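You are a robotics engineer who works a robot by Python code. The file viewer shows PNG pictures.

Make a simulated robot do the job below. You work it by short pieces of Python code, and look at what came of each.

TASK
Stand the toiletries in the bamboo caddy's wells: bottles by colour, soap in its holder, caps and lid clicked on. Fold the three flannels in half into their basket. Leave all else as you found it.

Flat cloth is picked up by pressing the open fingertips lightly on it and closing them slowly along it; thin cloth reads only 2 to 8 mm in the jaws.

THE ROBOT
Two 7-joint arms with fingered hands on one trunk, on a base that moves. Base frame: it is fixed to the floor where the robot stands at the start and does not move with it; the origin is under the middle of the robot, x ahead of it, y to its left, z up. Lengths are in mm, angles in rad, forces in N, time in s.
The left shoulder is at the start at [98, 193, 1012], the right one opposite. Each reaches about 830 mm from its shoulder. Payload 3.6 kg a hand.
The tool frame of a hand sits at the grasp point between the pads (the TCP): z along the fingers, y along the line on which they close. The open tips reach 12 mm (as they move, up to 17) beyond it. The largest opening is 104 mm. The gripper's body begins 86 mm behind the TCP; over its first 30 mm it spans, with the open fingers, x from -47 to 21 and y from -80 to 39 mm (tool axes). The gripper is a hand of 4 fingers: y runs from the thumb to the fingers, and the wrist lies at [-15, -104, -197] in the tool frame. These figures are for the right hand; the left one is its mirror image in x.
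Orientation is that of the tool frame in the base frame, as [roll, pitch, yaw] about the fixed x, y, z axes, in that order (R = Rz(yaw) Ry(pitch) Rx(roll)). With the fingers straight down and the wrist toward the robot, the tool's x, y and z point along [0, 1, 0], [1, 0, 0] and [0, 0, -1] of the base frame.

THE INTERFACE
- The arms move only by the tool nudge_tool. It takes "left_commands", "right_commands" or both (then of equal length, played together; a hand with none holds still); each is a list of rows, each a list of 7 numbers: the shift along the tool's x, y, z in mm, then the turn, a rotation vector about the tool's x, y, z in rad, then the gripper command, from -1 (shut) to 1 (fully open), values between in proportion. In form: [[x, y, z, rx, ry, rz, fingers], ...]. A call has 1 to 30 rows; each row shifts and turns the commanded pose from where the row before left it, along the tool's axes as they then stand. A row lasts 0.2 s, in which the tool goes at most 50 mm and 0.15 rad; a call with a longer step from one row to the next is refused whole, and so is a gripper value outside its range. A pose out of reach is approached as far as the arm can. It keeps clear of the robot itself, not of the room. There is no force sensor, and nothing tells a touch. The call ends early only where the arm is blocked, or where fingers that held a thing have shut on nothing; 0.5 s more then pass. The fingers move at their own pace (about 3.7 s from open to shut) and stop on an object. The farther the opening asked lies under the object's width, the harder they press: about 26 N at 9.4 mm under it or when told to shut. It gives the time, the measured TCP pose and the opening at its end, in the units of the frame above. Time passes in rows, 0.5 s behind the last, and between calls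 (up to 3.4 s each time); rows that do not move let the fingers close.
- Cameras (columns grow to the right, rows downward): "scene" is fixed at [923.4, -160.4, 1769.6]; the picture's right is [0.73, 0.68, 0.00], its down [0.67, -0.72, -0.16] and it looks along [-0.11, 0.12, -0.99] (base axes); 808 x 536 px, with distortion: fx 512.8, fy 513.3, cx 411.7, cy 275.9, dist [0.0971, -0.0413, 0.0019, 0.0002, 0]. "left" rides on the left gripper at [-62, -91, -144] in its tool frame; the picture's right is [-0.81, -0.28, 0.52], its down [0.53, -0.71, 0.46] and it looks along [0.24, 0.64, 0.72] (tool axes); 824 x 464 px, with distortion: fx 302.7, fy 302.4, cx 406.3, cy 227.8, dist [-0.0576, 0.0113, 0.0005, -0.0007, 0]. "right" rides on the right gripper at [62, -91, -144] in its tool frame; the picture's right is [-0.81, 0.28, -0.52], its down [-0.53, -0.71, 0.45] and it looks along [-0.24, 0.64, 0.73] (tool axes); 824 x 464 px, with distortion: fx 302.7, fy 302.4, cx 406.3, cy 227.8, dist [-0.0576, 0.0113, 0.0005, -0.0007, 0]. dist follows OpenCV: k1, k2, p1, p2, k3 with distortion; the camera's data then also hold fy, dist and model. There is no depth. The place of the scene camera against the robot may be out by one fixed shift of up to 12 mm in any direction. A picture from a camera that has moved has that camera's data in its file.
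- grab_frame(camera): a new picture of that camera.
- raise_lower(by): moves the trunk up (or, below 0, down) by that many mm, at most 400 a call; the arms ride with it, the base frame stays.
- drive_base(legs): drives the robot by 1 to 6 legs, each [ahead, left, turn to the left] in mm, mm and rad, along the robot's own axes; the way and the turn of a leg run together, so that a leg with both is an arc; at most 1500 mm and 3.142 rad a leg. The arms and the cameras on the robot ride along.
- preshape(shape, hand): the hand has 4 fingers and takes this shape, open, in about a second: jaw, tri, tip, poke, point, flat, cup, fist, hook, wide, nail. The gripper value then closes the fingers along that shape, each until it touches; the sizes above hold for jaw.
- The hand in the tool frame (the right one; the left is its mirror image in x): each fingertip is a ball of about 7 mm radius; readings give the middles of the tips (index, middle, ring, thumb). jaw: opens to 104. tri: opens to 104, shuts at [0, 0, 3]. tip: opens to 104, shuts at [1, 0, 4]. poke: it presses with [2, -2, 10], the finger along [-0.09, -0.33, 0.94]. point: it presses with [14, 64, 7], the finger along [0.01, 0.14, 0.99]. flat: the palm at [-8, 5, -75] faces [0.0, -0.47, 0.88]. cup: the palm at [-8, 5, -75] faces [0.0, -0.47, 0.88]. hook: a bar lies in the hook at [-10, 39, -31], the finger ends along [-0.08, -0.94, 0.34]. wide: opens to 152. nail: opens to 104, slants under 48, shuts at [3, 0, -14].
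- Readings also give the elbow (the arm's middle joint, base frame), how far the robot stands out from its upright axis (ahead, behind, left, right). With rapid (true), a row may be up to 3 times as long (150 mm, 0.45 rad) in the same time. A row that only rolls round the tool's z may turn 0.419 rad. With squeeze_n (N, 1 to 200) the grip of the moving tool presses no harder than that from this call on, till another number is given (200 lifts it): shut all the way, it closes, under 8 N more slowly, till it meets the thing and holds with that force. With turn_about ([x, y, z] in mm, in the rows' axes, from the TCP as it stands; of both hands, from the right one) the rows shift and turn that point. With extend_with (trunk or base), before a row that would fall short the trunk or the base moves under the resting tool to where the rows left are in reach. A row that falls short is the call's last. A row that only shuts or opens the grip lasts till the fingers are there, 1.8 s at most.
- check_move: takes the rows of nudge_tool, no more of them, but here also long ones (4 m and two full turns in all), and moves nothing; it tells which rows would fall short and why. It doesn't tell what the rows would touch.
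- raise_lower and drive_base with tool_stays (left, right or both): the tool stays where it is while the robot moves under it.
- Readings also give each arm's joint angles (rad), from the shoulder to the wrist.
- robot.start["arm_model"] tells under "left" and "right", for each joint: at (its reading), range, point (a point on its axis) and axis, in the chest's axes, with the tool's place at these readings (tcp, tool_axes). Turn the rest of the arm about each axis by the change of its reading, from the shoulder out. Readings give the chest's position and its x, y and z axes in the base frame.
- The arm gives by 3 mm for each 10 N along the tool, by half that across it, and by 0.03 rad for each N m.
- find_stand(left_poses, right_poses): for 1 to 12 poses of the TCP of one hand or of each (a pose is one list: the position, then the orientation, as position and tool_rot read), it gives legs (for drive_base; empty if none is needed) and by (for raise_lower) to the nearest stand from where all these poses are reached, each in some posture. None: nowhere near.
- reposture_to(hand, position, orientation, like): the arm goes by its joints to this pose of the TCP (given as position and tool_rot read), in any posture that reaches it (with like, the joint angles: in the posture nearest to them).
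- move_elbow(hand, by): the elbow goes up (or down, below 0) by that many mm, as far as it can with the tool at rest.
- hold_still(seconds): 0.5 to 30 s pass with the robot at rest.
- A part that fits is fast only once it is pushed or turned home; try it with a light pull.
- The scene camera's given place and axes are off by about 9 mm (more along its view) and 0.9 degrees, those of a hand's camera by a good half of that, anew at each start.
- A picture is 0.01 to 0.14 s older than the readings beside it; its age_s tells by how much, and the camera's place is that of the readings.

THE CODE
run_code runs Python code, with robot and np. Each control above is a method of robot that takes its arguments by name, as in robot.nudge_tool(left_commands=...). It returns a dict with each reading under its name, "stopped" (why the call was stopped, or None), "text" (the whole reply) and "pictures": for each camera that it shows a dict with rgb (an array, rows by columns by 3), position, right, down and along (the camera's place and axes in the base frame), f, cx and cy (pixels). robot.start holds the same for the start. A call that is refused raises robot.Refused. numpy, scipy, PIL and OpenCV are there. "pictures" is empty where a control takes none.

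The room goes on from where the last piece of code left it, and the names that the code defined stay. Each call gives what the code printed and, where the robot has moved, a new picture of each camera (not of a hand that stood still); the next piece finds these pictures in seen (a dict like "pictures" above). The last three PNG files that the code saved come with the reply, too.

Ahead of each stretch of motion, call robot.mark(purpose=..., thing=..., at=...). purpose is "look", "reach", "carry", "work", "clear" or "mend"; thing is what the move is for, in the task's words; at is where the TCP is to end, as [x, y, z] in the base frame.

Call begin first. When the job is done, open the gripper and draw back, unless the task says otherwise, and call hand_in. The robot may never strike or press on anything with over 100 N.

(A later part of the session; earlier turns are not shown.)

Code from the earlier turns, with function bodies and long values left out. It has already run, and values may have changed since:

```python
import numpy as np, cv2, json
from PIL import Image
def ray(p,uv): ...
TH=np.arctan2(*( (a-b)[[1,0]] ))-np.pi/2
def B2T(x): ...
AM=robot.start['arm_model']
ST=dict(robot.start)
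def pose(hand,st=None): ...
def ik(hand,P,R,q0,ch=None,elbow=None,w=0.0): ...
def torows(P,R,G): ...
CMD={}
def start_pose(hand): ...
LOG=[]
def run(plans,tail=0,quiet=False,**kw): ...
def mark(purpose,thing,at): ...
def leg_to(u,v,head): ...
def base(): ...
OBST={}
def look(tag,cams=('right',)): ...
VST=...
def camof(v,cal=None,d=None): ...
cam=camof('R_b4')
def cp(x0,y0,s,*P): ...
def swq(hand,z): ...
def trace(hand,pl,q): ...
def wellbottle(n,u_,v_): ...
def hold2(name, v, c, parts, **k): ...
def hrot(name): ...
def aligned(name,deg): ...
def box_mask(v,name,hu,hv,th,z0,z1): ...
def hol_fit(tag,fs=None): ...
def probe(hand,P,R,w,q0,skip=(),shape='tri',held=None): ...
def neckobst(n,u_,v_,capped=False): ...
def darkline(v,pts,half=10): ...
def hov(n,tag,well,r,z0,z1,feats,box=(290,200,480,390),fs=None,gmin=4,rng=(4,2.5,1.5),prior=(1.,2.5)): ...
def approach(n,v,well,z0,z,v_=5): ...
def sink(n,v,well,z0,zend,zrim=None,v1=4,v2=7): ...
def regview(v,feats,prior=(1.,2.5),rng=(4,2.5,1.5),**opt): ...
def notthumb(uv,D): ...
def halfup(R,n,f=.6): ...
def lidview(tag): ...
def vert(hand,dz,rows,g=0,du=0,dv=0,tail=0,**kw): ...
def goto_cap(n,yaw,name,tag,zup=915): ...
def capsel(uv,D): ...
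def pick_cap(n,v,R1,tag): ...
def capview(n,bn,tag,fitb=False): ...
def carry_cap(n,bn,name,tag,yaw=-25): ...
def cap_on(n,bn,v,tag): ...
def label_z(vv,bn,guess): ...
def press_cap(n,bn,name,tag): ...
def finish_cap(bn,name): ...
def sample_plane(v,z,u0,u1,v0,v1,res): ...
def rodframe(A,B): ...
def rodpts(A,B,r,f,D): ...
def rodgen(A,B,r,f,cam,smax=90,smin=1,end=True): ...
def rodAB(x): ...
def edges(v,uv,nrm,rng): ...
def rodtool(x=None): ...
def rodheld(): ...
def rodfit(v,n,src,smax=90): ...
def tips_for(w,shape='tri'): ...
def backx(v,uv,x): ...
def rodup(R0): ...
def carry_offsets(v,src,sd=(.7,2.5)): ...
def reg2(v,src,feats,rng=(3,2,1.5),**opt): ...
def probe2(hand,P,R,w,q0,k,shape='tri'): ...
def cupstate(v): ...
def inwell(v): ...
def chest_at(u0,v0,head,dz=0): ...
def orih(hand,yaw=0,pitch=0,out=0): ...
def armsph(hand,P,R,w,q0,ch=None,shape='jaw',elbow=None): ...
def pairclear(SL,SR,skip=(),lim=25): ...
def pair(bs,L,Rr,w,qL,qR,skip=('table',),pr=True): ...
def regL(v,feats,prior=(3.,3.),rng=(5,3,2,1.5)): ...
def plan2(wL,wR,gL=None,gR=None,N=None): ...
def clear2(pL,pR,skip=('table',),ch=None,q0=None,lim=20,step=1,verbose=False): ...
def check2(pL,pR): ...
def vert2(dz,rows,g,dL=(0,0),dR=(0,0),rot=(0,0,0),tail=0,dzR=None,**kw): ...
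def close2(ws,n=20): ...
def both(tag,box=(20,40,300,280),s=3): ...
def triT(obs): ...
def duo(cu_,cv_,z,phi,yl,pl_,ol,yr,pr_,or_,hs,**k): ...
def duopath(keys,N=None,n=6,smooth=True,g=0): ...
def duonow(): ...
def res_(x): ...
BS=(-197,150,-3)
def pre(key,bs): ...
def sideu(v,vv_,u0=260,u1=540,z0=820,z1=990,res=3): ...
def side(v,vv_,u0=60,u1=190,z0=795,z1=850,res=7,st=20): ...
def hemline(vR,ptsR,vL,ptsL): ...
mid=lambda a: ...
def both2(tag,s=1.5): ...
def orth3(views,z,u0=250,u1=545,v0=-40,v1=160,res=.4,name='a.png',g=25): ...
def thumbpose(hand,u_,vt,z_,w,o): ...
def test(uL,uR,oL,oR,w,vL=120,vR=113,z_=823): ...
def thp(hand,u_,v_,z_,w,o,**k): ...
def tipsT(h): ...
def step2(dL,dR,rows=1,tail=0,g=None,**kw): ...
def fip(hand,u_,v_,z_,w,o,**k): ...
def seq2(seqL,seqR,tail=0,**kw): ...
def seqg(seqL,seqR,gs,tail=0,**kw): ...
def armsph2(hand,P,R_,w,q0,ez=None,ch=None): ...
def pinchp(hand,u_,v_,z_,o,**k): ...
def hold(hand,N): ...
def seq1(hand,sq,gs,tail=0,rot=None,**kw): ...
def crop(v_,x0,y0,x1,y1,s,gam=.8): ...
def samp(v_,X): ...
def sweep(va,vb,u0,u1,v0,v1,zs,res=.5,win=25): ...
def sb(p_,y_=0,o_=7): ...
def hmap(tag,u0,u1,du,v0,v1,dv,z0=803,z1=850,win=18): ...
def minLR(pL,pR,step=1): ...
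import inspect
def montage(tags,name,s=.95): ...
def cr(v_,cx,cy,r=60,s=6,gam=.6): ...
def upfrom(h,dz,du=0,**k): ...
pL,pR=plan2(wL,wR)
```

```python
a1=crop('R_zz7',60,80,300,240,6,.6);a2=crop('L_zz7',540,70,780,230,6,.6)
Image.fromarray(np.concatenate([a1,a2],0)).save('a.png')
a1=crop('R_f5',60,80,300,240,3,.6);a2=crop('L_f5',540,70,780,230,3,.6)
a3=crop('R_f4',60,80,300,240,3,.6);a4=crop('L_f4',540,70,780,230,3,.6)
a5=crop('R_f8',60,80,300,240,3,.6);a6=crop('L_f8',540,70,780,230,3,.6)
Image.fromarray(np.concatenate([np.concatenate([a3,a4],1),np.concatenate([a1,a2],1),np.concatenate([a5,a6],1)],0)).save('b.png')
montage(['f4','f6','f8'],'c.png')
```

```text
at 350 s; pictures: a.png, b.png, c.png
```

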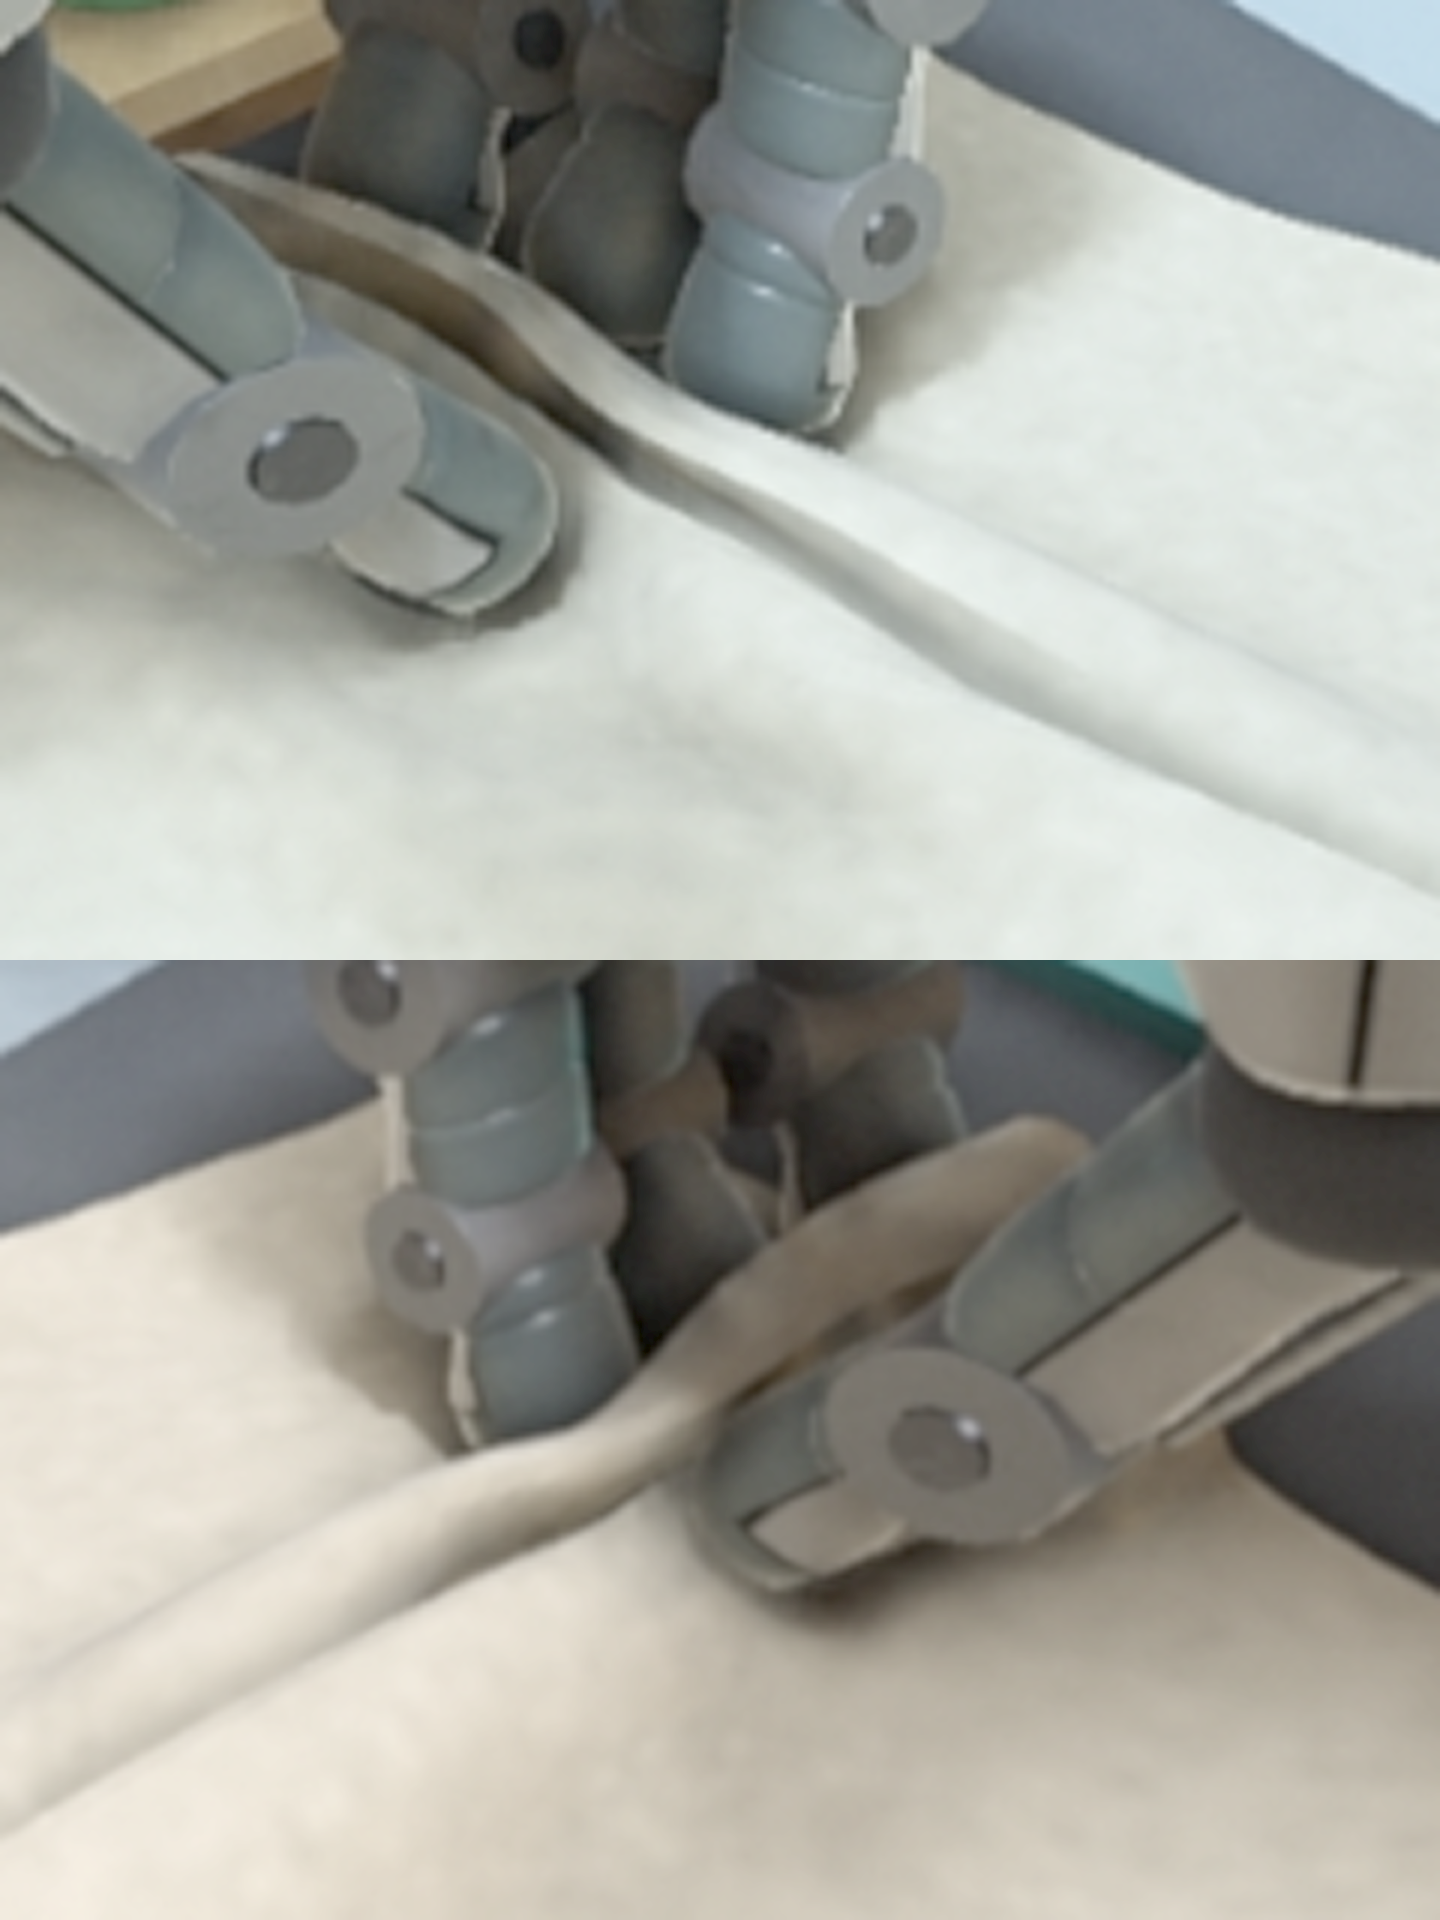

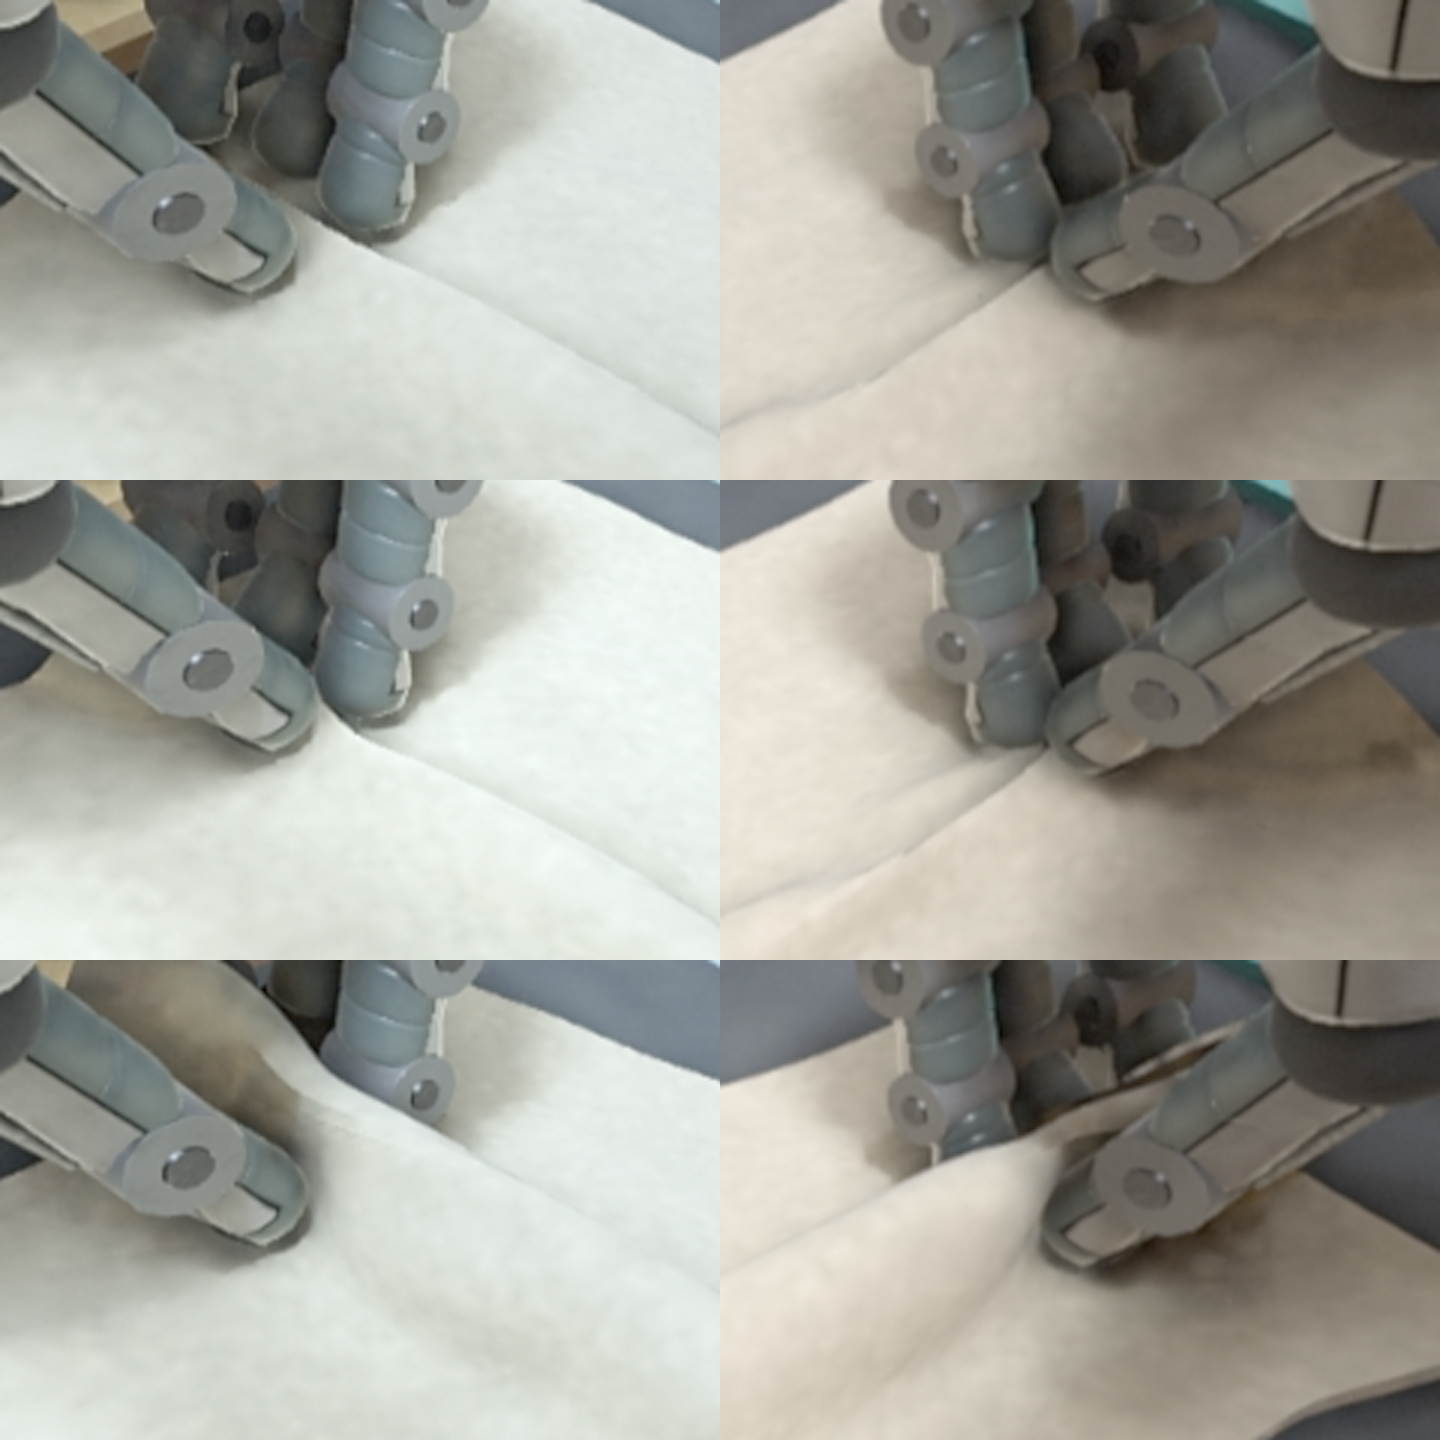

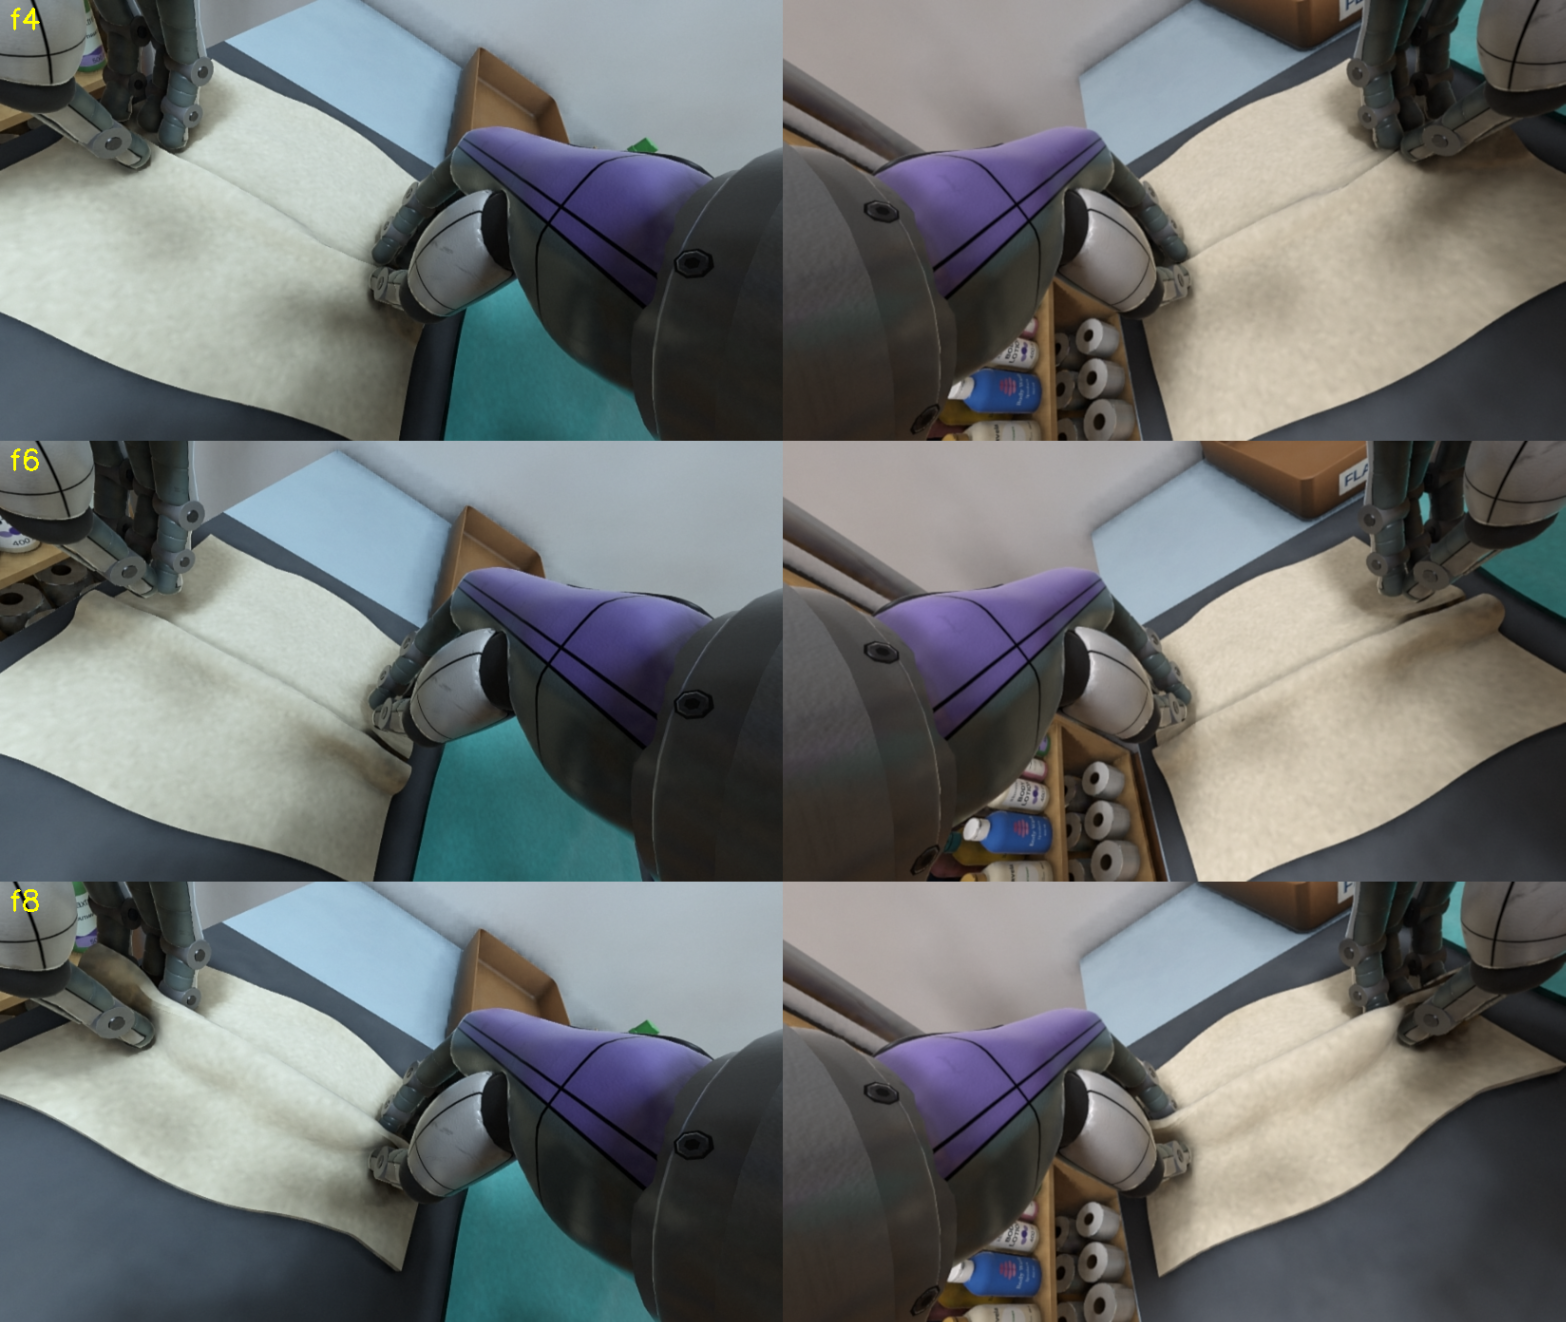

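```python
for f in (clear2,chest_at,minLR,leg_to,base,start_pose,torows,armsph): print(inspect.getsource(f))
print(OBST if not isinstance(OBST,dict) else {k:np.round(v,0).tolist() if hasattr(v,'__len__') else v for k,v in OBST.items()})
print(ST['trunk travel left (down, up)'],B2T(np.array(ST['chest position'])),ST['chest axes'],ST['stands out'])
cam=camof('S_zz7')
for nm,px in (('brush a',(128,166)),('brush b',(84,238)),('pan',(74,160)),('pan2',(45,212)),('pan3',(10,133)),('door1',(122,318)),('door2',(0,285))):
    d=ray(cam,np.array(px,float));t=-cam['position'][2]/d[2];print(nm,B2T(cam['position']+t*d).round(0))
```

```text
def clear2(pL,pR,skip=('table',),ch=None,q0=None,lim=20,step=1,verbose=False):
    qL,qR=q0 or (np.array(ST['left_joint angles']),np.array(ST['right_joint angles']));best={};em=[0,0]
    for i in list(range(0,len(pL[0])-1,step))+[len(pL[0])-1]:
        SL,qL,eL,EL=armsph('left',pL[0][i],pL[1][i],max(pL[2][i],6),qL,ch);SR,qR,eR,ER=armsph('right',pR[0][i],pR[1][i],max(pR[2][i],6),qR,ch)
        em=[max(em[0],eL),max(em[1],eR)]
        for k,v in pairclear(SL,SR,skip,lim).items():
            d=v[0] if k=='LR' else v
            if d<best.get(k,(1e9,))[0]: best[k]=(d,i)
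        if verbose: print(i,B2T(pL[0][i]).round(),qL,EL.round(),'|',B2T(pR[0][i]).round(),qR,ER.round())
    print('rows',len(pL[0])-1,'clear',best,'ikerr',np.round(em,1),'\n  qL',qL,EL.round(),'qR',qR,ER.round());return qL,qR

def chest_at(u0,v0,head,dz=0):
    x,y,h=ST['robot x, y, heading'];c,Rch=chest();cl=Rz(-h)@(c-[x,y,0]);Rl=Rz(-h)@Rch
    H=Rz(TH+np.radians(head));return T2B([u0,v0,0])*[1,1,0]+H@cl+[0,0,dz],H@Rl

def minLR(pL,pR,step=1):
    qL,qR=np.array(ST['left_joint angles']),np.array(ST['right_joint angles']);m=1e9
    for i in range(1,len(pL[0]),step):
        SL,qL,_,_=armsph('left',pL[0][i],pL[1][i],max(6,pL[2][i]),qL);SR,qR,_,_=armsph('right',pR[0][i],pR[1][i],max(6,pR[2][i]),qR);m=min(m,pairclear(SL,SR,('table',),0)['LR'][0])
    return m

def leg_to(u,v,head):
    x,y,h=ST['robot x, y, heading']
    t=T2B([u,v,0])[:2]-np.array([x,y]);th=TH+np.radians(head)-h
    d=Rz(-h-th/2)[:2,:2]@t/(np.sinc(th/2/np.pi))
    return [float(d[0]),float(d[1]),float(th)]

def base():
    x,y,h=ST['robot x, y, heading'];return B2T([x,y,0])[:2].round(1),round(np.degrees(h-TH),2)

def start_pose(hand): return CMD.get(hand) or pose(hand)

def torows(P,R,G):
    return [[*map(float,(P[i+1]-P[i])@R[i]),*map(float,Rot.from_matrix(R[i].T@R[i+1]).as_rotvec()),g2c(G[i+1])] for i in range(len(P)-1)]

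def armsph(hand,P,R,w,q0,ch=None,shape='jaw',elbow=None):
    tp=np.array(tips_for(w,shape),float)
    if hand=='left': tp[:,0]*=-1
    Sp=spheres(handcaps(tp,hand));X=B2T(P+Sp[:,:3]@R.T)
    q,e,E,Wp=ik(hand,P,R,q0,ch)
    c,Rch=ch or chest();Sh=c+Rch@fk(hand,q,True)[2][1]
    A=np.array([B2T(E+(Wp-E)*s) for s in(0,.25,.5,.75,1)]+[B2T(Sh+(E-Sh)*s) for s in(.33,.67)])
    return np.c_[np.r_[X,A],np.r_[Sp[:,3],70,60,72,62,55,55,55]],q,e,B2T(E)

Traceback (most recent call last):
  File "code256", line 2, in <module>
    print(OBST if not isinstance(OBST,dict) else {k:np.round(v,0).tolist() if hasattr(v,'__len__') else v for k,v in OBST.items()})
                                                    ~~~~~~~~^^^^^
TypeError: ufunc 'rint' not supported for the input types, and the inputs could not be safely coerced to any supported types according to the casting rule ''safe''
at 350 s; pictures: none, as the robot has not moved
```

```python
print(OBST)
print(ST['trunk travel left (down, up)'],B2T(np.array(ST['chest position'])),ST['chest axes'],ST['stands out'])
cam=camof('S_zz7')
for nm,px in (('brush a',(128,166)),('brush b',(84,238)),('pan',(74,160)),('pan2',(45,212)),('pan3',(10,133)),('door1',(122,318)),('door2',(0,285))):
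    d=ray(cam,np.array(px,float));t=-cam['position'][2]/d[2];print(nm,B2T(cam['position']+t*d).round(0))
print([(j['range']) for j in robot.start['arm_model']['left']['joints']] if 'joints' in robot.start['arm_model']['left'] else robot.start['arm_model']['left'])
print(CMD)
for e in LOG[::12]:
    s=e['st'];print(round(s['time']),B2T(np.array(s['chest position'])).round(0),s['trunk travel left (down, up)'],B2T([*s['robot x, y, heading'][:2],0]).round(0)[:2],round(np.degrees(s['robot x, y, heading'][2]-TH)))
```

```text
{'back': ('box', 647, 0, 100, 2000, 0, 0, 3000), 'rwall': ('box', 450, -501, 550, 100, 0, 0, 3000), 'table': ('box', 267, -15, 272, 371, 0, 780, np.float64(803.736995555742)), 'mop': ('cyl', 275, 455, 16, 0, 2000), 'shelf': ('box', 0, 865, 2000, 100, 0, 0, 3000), 'caddy': ('box', np.float64(440.05968761451305), np.float64(-233.05690130574263), 66, 130, np.float64(2.349901746595491), np.float64(803.736995555742), np.float64(834.3852881072867)), 'frame': ('box', -65, -488, 36, 100, 0, 0, 3000), 'bB': ('cyl', np.float64(478.03408363623004), np.float64(-256.87093526028127), 13.8, 812, 871.5), 'oB': ('cyl', np.float64(475.4896249656867), np.float64(-197.56266505665468), 13.8, 812, 871.5), 'gB': ('cyl', np.float64(473.03673132658514), np.float64(-137.50783785625634), 13.8, 812, 871.5), 'holder': ('box', 417.2, -237.4, 24, 36, 2.3, 812, 844.5), 'bBn': ('cyl', np.float64(478.03408363623004), np.float64(-256.87093526028127), 12.2, 812, 890), 'oBn': ('cyl', np.float64(475.4896249656867), np.float64(-197.56266505665468), 12.2, 812, 890), 'gBn': ('cyl', np.float64(473.03673132658514), np.float64(-137.50783785625634), 12.2, 812, 890), 'soap': ('box', 417, -237.4, 16.5, 27, 2.3, 834, 855), 'jar': ('cyl', 421, -326.5, 21, 812, 862), 'brush': ('cyl', np.float64(480.34247873309266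), np.float64(-323.6491830251603), 13, 812, 966), 'cup': ('cyl', np.float64(413.6400369089916), np.float64(-146.7300526904985), 25, 812, 887.5), 'bN': ('box', np.float64(268.87824399279407), np.float64(56.1089412333632), 2.5, 74.7, np.float64(2.1126423051140666), 803, 844.5), 'bF': ('box', np.float64(525.5036929299235), np.float64(65.5756702258276), 2.5, 74.7, np.float64(2.1126423051140666), 803, 844.5), 'bL': ('box', np.float64(394.529372537465), np.float64(132.99323023606246), 130.9, 2.5, np.float64(2.1126423051140666), 803, 844.5), 'bR': ('box', np.float64(399.8525643852526), np.float64(-11.308618776871683), 130.9, 2.5, np.float64(2.1126423051140666), 803, 844.5)}
[-240.0, 296.0] [-334.34  199.2  1023.9 ] [[0.7244, 0.3283, -0.6062], [-0.4129, 0.9108, 0.0], [0.5521, 0.2503, 0.7953]] [620.0, 290.0, 470.0, 410.0]
brush a [-1004.   105.     0.]
brush b [-1043.  -177.     0.]
pan [-1182.    67.     0.]
pan2 [-1198.  -133.     0.]
pan3 [-1419.    88.     0.]
door1 [-820. -389.    0.]
door2 [-1231.  -406.     0.]
{'at': [2.30191, 0.83793, -1.14825, 1.93941, 1.22138, -1.68407, 1.00164], 'range': [[-1.15192, 2.96706], [-0.40143, 2.56563], [-2.56563, 2.56563], [0.03491, 2.51327], [-2.86234, 2.86234], [-2.00713, 2.00713], [-3.00197, 3.00197]], 'point': [[20.0, 124.6, 0.0], [20.0, 192.6, 0.0], [66.6, 262.2, 41.8], [182.1, 406.7, 161.5], [201.4, 343.4, 231.9], [208.4, 179.5, 338.9], [261.4, 179.5, 324.0]], 'axis': [[0.0, -1.0, 0.0], [-0.6677, 0.0, 0.7444], [-0.498, -0.7433, -0.4467], [0.8359, -0.2744, -0.4754], [-0.0359, 0.8369, -0.5461], [-0.2285, -0.5389, -0.8108], [-0.9626, 0.0005, 0.271]], 'slides': [False, False, False, False, False, False, False], 'tcp': [411.0, 164.4, 245.2], 'tool_axes': [[0.0005, 1.0, 0.0], [0.7957, -0.0004, 0.6057], [0.6057, -0.0003, -0.7957]]}
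{}
0 [-553.  289. 1024.] [-240.0, 297.0] [-629.  325.] -25
27 [-112.  183. 1024.] [-239.0, 297.0] [-197.  184.] 0
54 [-111.  183. 1024.] [-239.0, 297.0] [-197.  184.] 0
87 [-111.  183. 1023.] [-239.0, 297.0] [-197.  184.] 0
116 [-112.  183. 1025.] [-239.0, 297.0] [-197.  184.] 0
149 [-111.  183. 1023.] [-239.0, 297.0] [-197.  184.] 0
188 [-112.  183. 1024.] [-239.0, 297.0] [-197.  184.] 0
211 [-112.  183. 1024.] [-239.0, 297.0] [-197.  184.] 0
254 [-111.  145. 1025.] [-240.0, 296.0] [-192.  151.] -3
277 [-111.  145. 1025.] [-240.0, 296.0] [-192.  151.] -3
307 [-335.  199. 1025.] [-240.0, 296.0] [-415.  198.] 0
330 [-335.  199. 1025.] [-240.0, 296.0] [-415.  198.] 0
at 350 s; pictures: none, as the robot has not moved
```

```python
def poses_seq(ws):
    return np.array([w['p'] for w in ws]),np.array([w['R'] for w in ws]),np.array([w.get('g',6) for w in ws],float)
def edge_seq(vc,out=6,yR=0):
    K=[(97,830,50,-8),(97,813,50,-8),(50,813,50,-8),(20,813,50,15),(-1,813,50,45),(-1,813,4,45)]
    L=[fip('left',u_,vc+87,z_,w,(0,pt,out),g=w) for u_,z_,w,pt in K];Rr=[fip('right',u_,vc-87,z_,w,(yR,pt,out),g=w) for u_,z_,w,pt in K]
    return poses_seq(L),poses_seq(Rr)
for u0 in (-520,-570,-620):
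    print('base',u0);a,b_=edge_seq(231);qs=clear2(a,b_,ch=chest_at(u0,198,-.5),verbose=(u0==-570))
print('hang')
for O_ in ([-85,22,-3,-85,2,10],[-85,35,-3,-85,15,10],[-88,45,-3,-88,28,10]):
    ks=[(401,8,z_,-88,*O_,75) for z_ in (930,990,1050)]
    a=poses_seq([duo(*k)[0] for k in ks]);b_=poses_seq([duo(*k)[1] for k in ks])
    st=VST['R_f11'];print(O_);clear2(a,b_,ch=chest_at(*BS),q0=(np.array(st['left_joint angles']),np.array(st['right_joint angles'])),verbose=True)
```

```text
base -520
rows 5 clear {'LR': (-19.2, 4)} ikerr [0.  4.4] 
  qL [ 2.02  0.84 -2.    2.48 -0.38 -1.69  1.93] [-201.  606.  954.] qR [ 2.65  0.03 -2.57  2.39 -2.86  1.86 -0.32] [-131.   12. 1120.]
base -570
0 [ 66. 308. 840.] [ 2.38  0.65 -1.69  1.57  1.33 -1.17  1.02] [-208.  556. 1050.] | [ 66. 154. 840.] [ 2.45  0.46 -1.79  1.5  -1.77  1.13 -2.  ] [-190. -109. 1071.]
1 [ 66. 308. 823.] [ 2.35  0.65 -1.71  1.58  1.3  -1.14  1.04] [-208.  556. 1043.] | [ 66. 154. 823.] [ 2.42  0.46 -1.81  1.51 -1.8   1.1  -1.98] [-188. -109. 1063.]
2 [ 19. 308. 823.] [ 2.37  0.75 -1.72  1.8   1.25 -1.19  1.18] [-225.  581. 1045.] | [ 19. 154. 823.] [ 2.45  0.54 -1.82  1.74 -1.86  1.14 -1.83] [-200. -132. 1070.]
3 [-12. 307. 810.] [ 2.22  0.88 -1.72  2.24  0.56 -1.28  1.62] [-250.  613. 1007.] | [-12. 155. 810.] [ 2.33  0.63 -1.84  2.16 -2.55  1.33 -1.34] [-208. -156. 1034.]
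4 [-27. 305. 794.] [ 1.94  0.84 -1.91  2.35 -0.39 -1.56  1.91] [-254.  604.  940.] | [-27. 157. 794.] [ 2.62  0.03 -2.57  2.26 -2.86  1.76 -0.36] [-178.   11. 1112.]
5 [-10. 307. 810.] [ 1.99  0.85 -1.87  2.33 -0.32 -1.52  1.9 ] [-252.  606.  951.] | [-10. 155. 810.] [ 2.68  0.06 -2.57  2.24 -2.86  1.68 -0.38] [-184.    2. 1129.]
rows 5 clear {'LR': (-19.2, 4)} ikerr [ 0.  11.9] 
  qL [ 1.99  0.85 -1.87  2.33 -0.32 -1.52  1.9 ] [-252.  606.  951.] qR [ 2.68  0.06 -2.57  2.24 -2.86  1.68 -0.38] [-184.    2. 1129.]
base -620
rows 5 clear {'LR': (-19.2, 4)} ikerr [ 0.  17.7] 
  qL [ 1.94  0.82 -1.74  2.16 -0.28 -1.36  1.85] [-298.  600.  942.] qR [ 2.68  0.08 -2.57  2.07 -2.86  1.51 -0.44] [-234.   -4. 1128.]
hang
[-85, 22, -3, -85, 2, 10]
0 [475.  15. 931.] [ 2.14  0.06 -0.97  0.7   1.83 -1.19 -0.96] [ 221.  319. 1003.] | [325.   9. 933.] [ 2.71  0.38 -1.81  1.77 -1.56  2.01 -0.41] [ 153. -149. 1146.]
1 [475.  15. 991.] [ 2.28  0.   -0.95  0.56  1.85 -1.27 -0.96] [ 218.  301. 1047.] | [325.   9. 993.] [ 2.87  0.35 -1.86  1.68 -1.45  2.01 -0.52] [ 130. -139. 1189.]
2 [ 475.   15. 1051.] [ 2.48 -0.13 -0.9   0.19  1.88 -1.38 -1.07] [ 197.  260. 1107.] | [ 325.    9. 1053.] [ 2.97  0.33 -1.87  1.56 -1.41  2.01 -0.66] [ 115. -132. 1212.]
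rows 2 clear {'LR': (22.7, 2)} ikerr [ 4.5 17.3] 
  qL [ 2.48 -0.13 -0.9   0.19  1.88 -1.38 -1.07] [ 197.  260. 1107.] qR [ 2.97  0.33 -1.87  1.56 -1.41  2.01 -0.66] [ 115. -132. 1212.]
[-85, 35, -3, -85, 15, 10]
0 [476.  15. 930.] [ 2.    0.13 -0.84  0.82  1.91 -1.1  -1.06] [218. 341. 961.] | [325.   9. 932.] [ 2.81  0.2  -2.03  1.71 -1.5   2.01 -0.37] [ 153.  -94. 1174.]
1 [476.  15. 990.] [ 2.12  0.1  -0.84  0.76  1.92 -1.15 -1.  ] [222. 334. 999.] | [325.   9. 992.] [ 2.97  0.18 -2.05  1.64 -1.41  2.01 -0.5 ] [ 126.  -87. 1213.]
2 [ 476.   15. 1050.] [ 2.27  0.05 -0.82  0.61  1.94 -1.22 -0.99] [ 220.  317. 1045.] | [ 325.    9. 1052.] [ 2.97  0.19 -2.01  1.51 -1.47  2.01 -0.65] [ 125.  -89. 1214.]
rows 2 clear {'LR': (29.8, 2)} ikerr [ 0.  43.2] 
  qL [ 2.27  0.05 -0.82  0.61  1.94 -1.22 -0.99] [ 220.  317. 1045.] qR [ 2.97  0.19 -2.01  1.51 -1.47  2.01 -0.65] [ 125.  -89. 1214.]
[-88, 45, -3, -88, 28, 10]
0 [476.  15. 930.] [ 1.93  0.09 -0.72  0.72  2.03 -1.15 -1.27] [215. 332. 944.] | [326.  10. 931.] [ 2.88 -0.03 -2.25  1.59 -1.38  2.01 -0.35] [ 149.  -25. 1187.]
1 [476.  15. 990.] [ 2.04  0.08 -0.72  0.71  2.03 -1.17 -1.18] [220. 330. 978.] | [326.  10. 991.] [ 2.97 -0.04 -2.27  1.51 -1.36  2.01 -0.5 ] [ 132.  -22. 1209.]
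2 [ 476.   15. 1050.] [ 2.18  0.05 -0.71  0.59  2.04 -1.22 -1.13] [ 221.  319. 1022.] | [ 326.   10. 1051.] [ 2.97 -0.09 -2.29  1.29 -1.41  2.01 -0.71] [ 132.   -9. 1207.]
rows 2 clear {'LR': (-17.6, 2), 'Lback': (12.1, 0)} ikerr [ 0.  61.7] 
  qL [ 2.18  0.05 -0.71  0.59  2.04 -1.22 -1.13] [ 221.  319. 1022.] qR [ 2.97 -0.09 -2.29  1.29 -1.41  2.01 -0.71] [ 132.   -9. 1207.]
at 350 s; pictures: none, as the robot has not moved
```

```python
import itertools,time
rgL=np.array(AM['left']['range']);rgR=np.array(AM['right']['range']);print(rgR.round(2).tolist())
def marg(h,q):
    rg=rgL if h=='left' else rgR;return float(np.minimum(q-rg[:,0],rg[:,1]-q).min())
stH=VST['R_f11'];qLh,qRh=np.array(stH['left_joint angles']),np.array(stH['right_joint angles'])
t0=time.time();ch=chest_at(*BS)
for z_ in (1045,):
    print('right')
    for y,pt,o in itertools.product((-85,-75,-65),(-10,0,10),(10,20)):
        w=duo(401,5,z_,-88,-85,22,-3,y,pt,o,75)[1];q,e,E,Wp=ik('right',w['p'],w['R'],qRh,ch);print((y,pt,o),round(e,1),q.round(2),B2T(E).round())
    print('left')
    for y,pt,o in itertools.product((-85,-72),(15,25,35),(-3,-12)):
        w=duo(401,5,z_,-88,y,pt,o,-85,0,10,75)[0];q,e,E,Wp=ik('left',w['p'],w['R'],qLh,ch);print((y,pt,o),round(e,1),q.round(2),B2T(E).round())
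print(time.time()-t0)
def edge_seq(vc,out=6,yw=0,pt1=45):
    K=[(97,830,50,-8,0),(97,813,50,-8,0),(50,813,50,-8,.3),(20,813,50,pt1/3,.7),(-1,813,50,pt1,1),(-1,813,4,pt1,1)]
    L=[fip('left',u_,vc+87,z_,w,(-yw*f,pt,out),g=w) for u_,z_,w,pt,f in K];Rr=[fip('right',u_,vc-87,z_,w,(yw*f,pt,out),g=w) for u_,z_,w,pt,f in K]
    return poses_seq(L),poses_seq(Rr)
for yw,out,pt1 in ((10,6,45),(15,6,45),(10,0,45),(15,0,45),(10,6,38),(5,12,45)):
    print(yw,out,pt1);a,b_=edge_seq(231,out,yw,pt1);qs=clear2(a,b_,ch=chest_at(-570,198,-.5))
```

```text
[[-1.15, 2.97], [-0.4, 2.57], [-2.57, 2.57], [0.03, 2.51], [-2.86, 2.86], [-2.01, 2.01], [-3.0, 3.0]]
right
(-85, -10, 10) 0.0 [ 2.91  0.45 -1.73  1.58 -1.38  2.01 -0.67] [ 112. -168. 1195.]
(-85, -10, 20) 0.0 [ 2.87  0.53 -1.63  1.76 -1.51  1.99 -0.52] [ 110. -189. 1181.]
(-85, 0, 10) 9.5 [ 2.97  0.36 -1.86  1.58 -1.4   2.01 -0.65] [ 113. -139. 1211.]
(-85, 0, 20) 0.0 [ 2.96  0.42 -1.78  1.73 -1.5   2.01 -0.49] [ 107. -157. 1207.]
(-85, 10, 10) 30.5 [ 2.97  0.26 -1.96  1.56 -1.45  2.01 -0.64] [ 121. -110. 1213.]
(-85, 10, 20) 23.4 [ 2.97  0.32 -1.9   1.7  -1.54  2.01 -0.46] [ 116. -128. 1212.]
(-75, -10, 10) 0.0 [ 2.85  0.51 -1.62  1.64 -1.47  2.01 -0.82] [ 115. -183. 1180.]
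(-75, -10, 20) 0.0 [ 2.86  0.59 -1.6   1.81 -1.55  1.92 -0.68] [ 103. -206. 1175.]
(-75, 0, 10) 0.0 [ 2.95  0.42 -1.77  1.66 -1.48  2.01 -0.78] [ 110. -157. 1204.]
(-75, 0, 20) 0.0 [ 2.89  0.5  -1.67  1.82 -1.6   2.01 -0.62] [ 110. -180. 1188.]
(-75, 10, 10) 16.1 [ 2.97  0.34 -1.87  1.67 -1.54  2.01 -0.74] [ 114. -133. 1211.]
(-75, 10, 20) 6.6 [ 2.97  0.4  -1.82  1.82 -1.61  2.01 -0.57] [ 109. -151. 1209.]
(-65, -10, 10) 0.0 [ 2.84  0.56 -1.6   1.69 -1.5   1.95 -0.98] [ 111. -196. 1174.]
(-65, -10, 20) 0.0 [ 2.85  0.65 -1.58  1.85 -1.57  1.85 -0.86] [  96. -222. 1167.]
(-65, 0, 10) 0.0 [ 2.88  0.49 -1.66  1.74 -1.58  2.   -0.92] [ 113. -178. 1187.]
(-65, 0, 20) 0.0 [ 2.89  0.57 -1.64  1.89 -1.65  1.92 -0.77] [ 102. -201. 1182.]
(-65, 10, 10) 0.0 [ 2.96  0.41 -1.79  1.78 -1.61  2.01 -0.85] [ 108. -154. 1208.]
(-65, 10, 20) 0.0 [ 2.92  0.48 -1.71  1.92 -1.71  2.   -0.69] [ 108. -176. 1194.]
left
(-85, 15, -3) 13.5 [ 2.5  -0.17 -0.93  0.19  1.79 -1.41 -1.02] [ 192.  251. 1113.]
(-85, 15, -12) 0.0 [ 2.45 -0.06 -1.01  0.48  1.78 -1.3  -0.96] [ 205.  281. 1096.]
(-85, 25, -3) 0.1 [ 2.45 -0.13 -0.9   0.2   1.92 -1.35 -1.1 ] [ 200.  263. 1099.]
(-85, 25, -12) 0.0 [ 2.32  0.06 -0.93  0.7   1.83 -1.2  -0.95] [ 218.  318. 1060.]
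(-85, 35, -3) 0.0 [ 2.26  0.05 -0.83  0.62  1.94 -1.21 -0.99] [ 220.  317. 1042.]
(-85, 35, -12) 0.0 [ 2.2   0.11 -0.84  0.81  1.88 -1.12 -1.01] [ 222.  336. 1026.]
(-72, 15, -3) 0.0 [ 2.43 -0.01 -1.06  0.61  1.72 -1.24 -0.6 ] [ 209.  295. 1091.]
(-72, 15, -12) 0.0 [ 2.4   0.07 -1.09  0.85  1.61 -1.16 -0.52] [ 214.  320. 1081.]
(-72, 25, -3) 0.0 [ 2.3   0.13 -0.99  0.89  1.72 -1.09 -0.53] [ 220.  339. 1052.]
(-72, 25, -12) 0.0 [ 2.28  0.17 -1.01  1.04  1.6  -1.03 -0.52] [ 220.  352. 1046.]
(-72, 35, -3) 0.0 [ 2.17  0.2  -0.92  1.05  1.72 -0.95 -0.55] [ 221.  364. 1014.]
(-72, 35, -12) 0.0 [ 2.16  0.23 -0.93  1.15  1.63 -0.9  -0.59] [ 221.  372. 1009.]
1.515836238861084
10 6 45
rows 5 clear {'LR': (14.8, 0)} ikerr [ 0.  50.2] 
  qL [ 1.9   1.   -1.77  2.34 -0.39 -1.2   1.84] [-290.  638.  945.] qR [ 2.77  0.04 -2.57  2.28 -2.86  1.57 -0.4 ] [-195.    8. 1153.]
15 6 45
rows 5 clear {'LR': (14.8, 0)} ikerr [ 0.  40.2] 
  qL [ 1.86  1.07 -1.71  2.32 -0.41 -1.03  1.83] [-308.  650.  945.] qR [ 0.74  0.19 -0.22  2.26 -2.86  0.86 -3.  ] [-421.  -45.  708.]
10 0 45
rows 5 clear {'LR': (-24.0, 0)} ikerr [ 0.  46.2] 
  qL [ 1.98  0.97 -1.86  2.34 -0.38 -1.25  1.78] [-279.  632.  956.] qR [ 2.76  0.04 -2.57  2.27 -2.86  1.58 -0.5 ] [-194.    9. 1151.]
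15 0 45
rows 5 clear {'LR': (-24.0, 0)} ikerr [ 0.  65.4] 
  qL [ 1.94  1.04 -1.8   2.33 -0.41 -1.09  1.76] [-297.  645.  954.] qR [ 2.8   0.02 -2.57  2.29 -2.86  1.52 -0.5 ] [-201.   13. 1163.]
10 6 38
rows 5 clear {'LR': (14.8, 0)} ikerr [ 0.  38.7] 
  qL [ 1.97  1.01 -1.73  2.35 -0.15 -1.15  1.75] [-289.  640.  959.] qR [ 2.83  0.13 -2.57  2.28 -2.86  1.37 -0.47] [-205.  -20. 1169.]
5 12 45
rows 5 clear {'LR': (25.1, 4)} ikerr [ 0.  35.2] 
  qL [ 1.86  0.96 -1.73  2.34 -0.38 -1.31  1.92] [-284.  630.  935.] qR [ 2.73  0.05 -2.57  2.26 -2.86  1.62 -0.29] [-190.    4. 1142.]
at 350 s; pictures: none, as the robot has not moved
```

```python
pR,_=pose('right')
mark('mend','cream flannel',pR.tolist())
close2([52,82],n=200)
print(tipsT('left'));print(tipsT('right'))
look('zz8',('left','right','scene'))
orth3(['L_zz8','R_zz8','S_zz8'],806,-20,270,100,380,.5,'b.png')
hmap('zz8',90,200,10,160,300,20,z0=798,z1=840,win=14)
```

```text
t 352.2 stopped: None
left T [148.1 306.9 816.5] w 83.3 elbowT [ -85.  599. 1046.] q [2.398, 0.824, -1.792, 2.049, 1.002, -1.164, 1.422]
   tips [[-5.8, 42.1, 5.5], [10.9, 52.1, 2.5], [28.9, 44.9, -0.1], [0.7, -44.4, 3.9]]
right T [148.  155.  816.5] w 87.6 elbowT [ -54. -145. 1079.] q [2.506, 0.588, -1.916, 1.983, -2.112, 1.133, -1.529]
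   tips [[5.7, 44.0, 5.5], [-11.8, 55.0, 3.7], [-27.5, 45.4, 0.5], [-0.1, -46.5, 4.5]]
   TEXT ["left joints allow a turn about the tool's z of: [3.665, -2.094]", "right joints allow a turn about the tool's z of: [5.411, -0.873]"]
[[190.3 300.5 812.2]
 [200.3 317.4 813.6]
 [193.1 335.6 814.2]
 [103.8 307.3 811.9]]
[[192.1 161.1 812.3]
 [203.  143.4 812.3]
 [193.3 127.5 813.6]
 [101.6 155.6 811.4]]
      300   280   260   240   220   200   180   160
200   3/5  37/7   7/5   5/6   5/6   5/7   3/6  19/2
190  35/5   7/6   4/6   6/6   7/4   6/8   4/6  32/4
180   4/6   7/6   7/6   6/4   5/6   5/9   5/7  39/1
170  14/7   9/7   9/5   8/5   6/5   9/5  19/5  35/4
160  11/6  13/7  12/7   8/7   6/5  26/2  14/5   7/6
150  10/8  11/7  10/6  23/3   7/2  34/5  29/7  -1/4
140  31/2  27/6  26/2   7/4  29/1  17/5  36/6   6/4
130  34/6  37/5  -2/0  22/0  -2/3  29/1  30/6  38/2
120   6/7  34/6  -1/3  14/3  39/5   1/0  13/4  -2/4
110  28/4  15/4  25/5  13/1  27/3  26/4   4/2  15/2
100  -2/5  39/2  19/4  39/4  18/4  17/4  27/6   9/2
 90  27/6  37/6  19/8   4/4   4/4  11/4  32/3   3/4
at 353 s; pictures: scene, right, left, b.png
```

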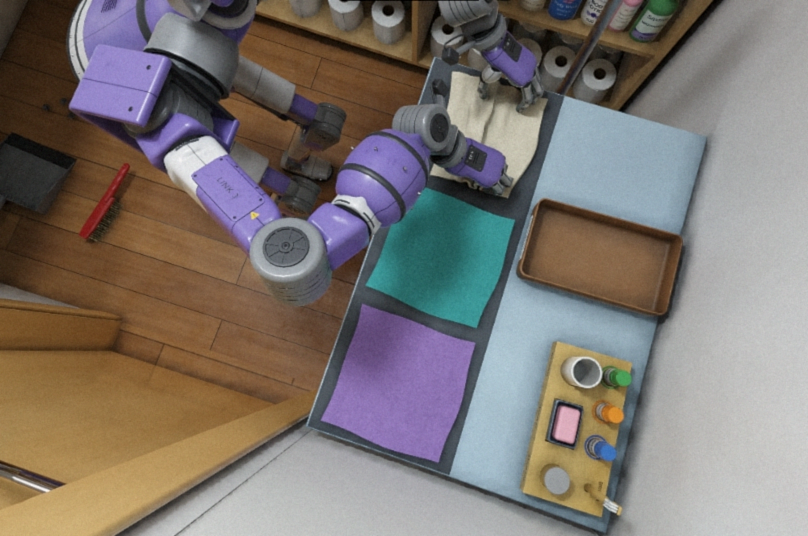

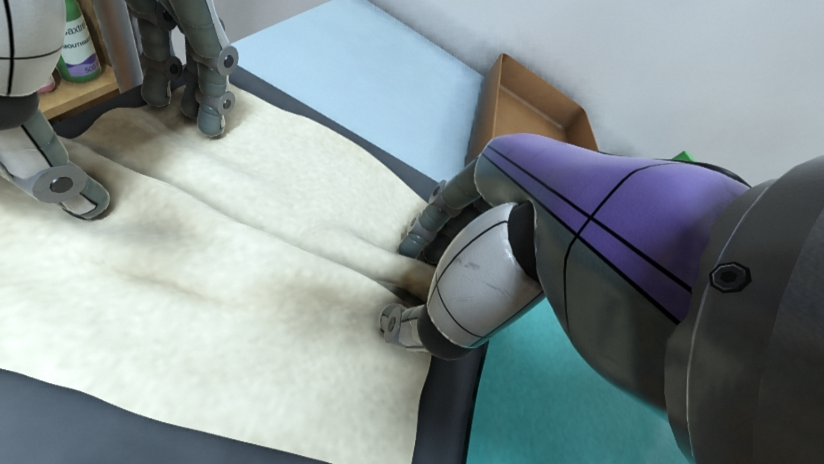

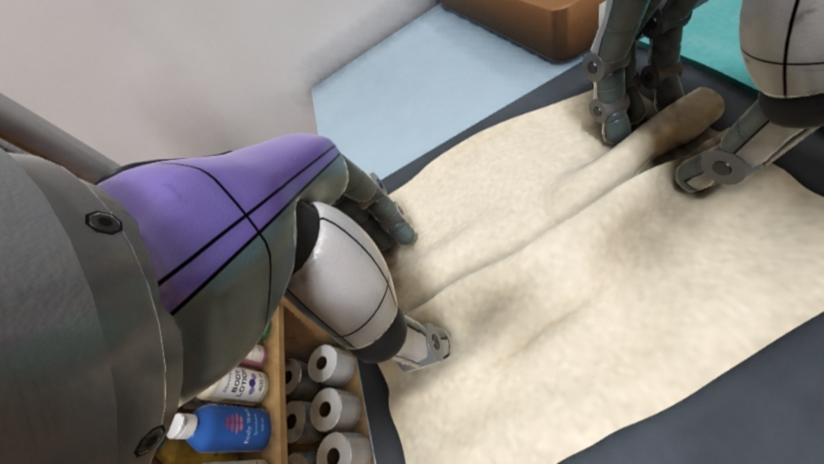

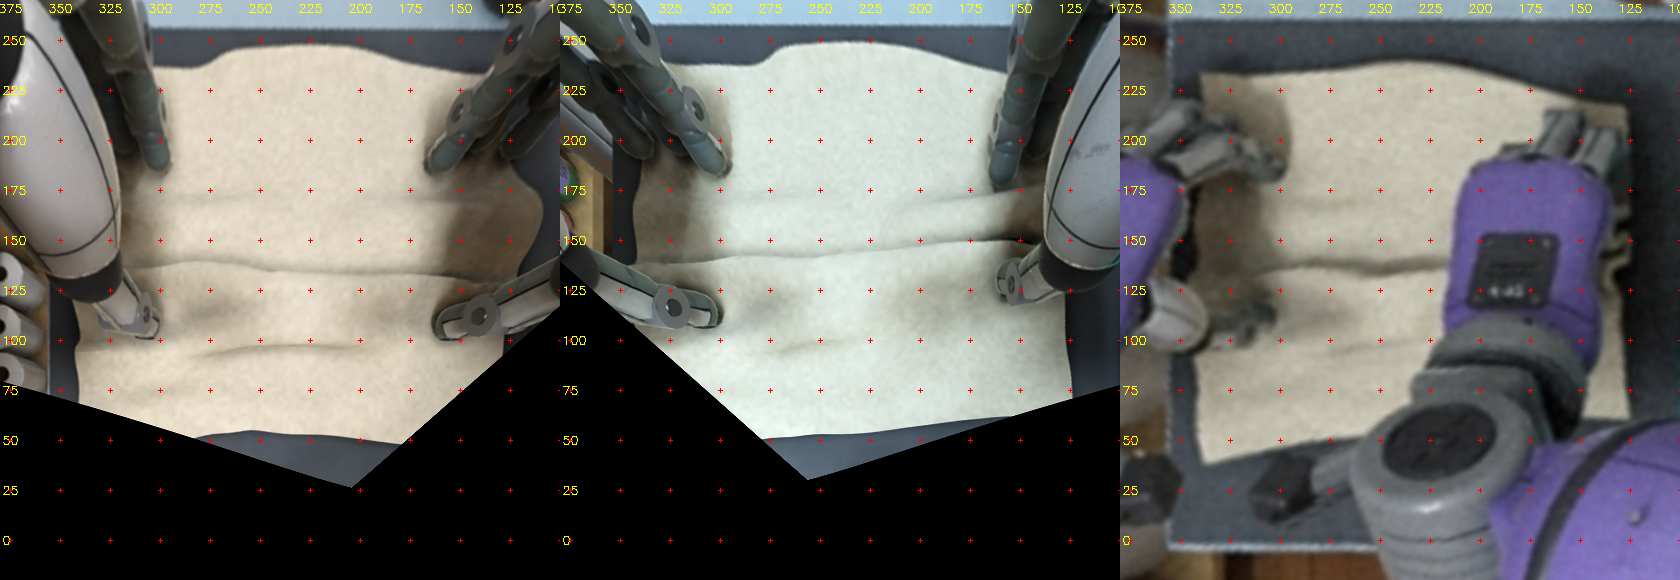

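```python
both2('zz9')
orth3(['L_zz9','R_zz9','S_zz9'],806,-20,270,100,380,.5,'b.png')
hmap('zz9',70,200,10,160,300,20,z0=798,z1=840,win=14)
print(tipsT('left')); print(tipsT('right'))
```

```text
300   280   260   240   220   200   180   160
200   3/4   7/8   7/8   6/8   5/7   5/7   4/7  34/3
190  36/5   7/9   6/8   6/8   6/8   5/8   5/8   4/3
180  12/7   8/9   7/8   6/9   5/9   5/9   5/8  31/5
170   9/6  10/9  10/7   7/8   6/9   8/9  -2/5   1/7
160  13/8  14/8  13/9   9/8   7/8  15/8  17/8  22/9
150  11/7  13/8  11/9   8/8   7/8  15/9  15/8  24/7
140  11/8  10/9   8/9  13/6  15/8  16/8  17/9  14/7
130  15/9  19/9  21/9  24/9  25/9  22/9  31/8  39/4
120  30/6  36/6  20/8  24/9  23/8  20/7   5/8   2/8
110   4/6  13/7  20/8  22/8  16/7   6/8   5/9   4/9
100   7/7  16/7   4/7   6/7   8/8   4/9   4/9   4/8
 90  10/8   7/6   6/9   6/9   5/9   5/8   5/8   5/8
 80   6/2   8/8   6/7   6/8   6/8   8/7   8/8   6/7
 70  21/3  10/7   8/8   8/6   9/8  10/8   9/8  -2/2
[[190.3 300.5 812.2]
 [200.3 317.4 813.6]
 [193.1 335.6 814.2]
 [103.8 307.3 811.9]]
[[192.1 161.1 812.3]
 [203.  143.4 812.3]
 [193.3 127.5 813.6]
 [101.6 155.6 811.4]]
at 353 s; pictures: a.png, b.png
```

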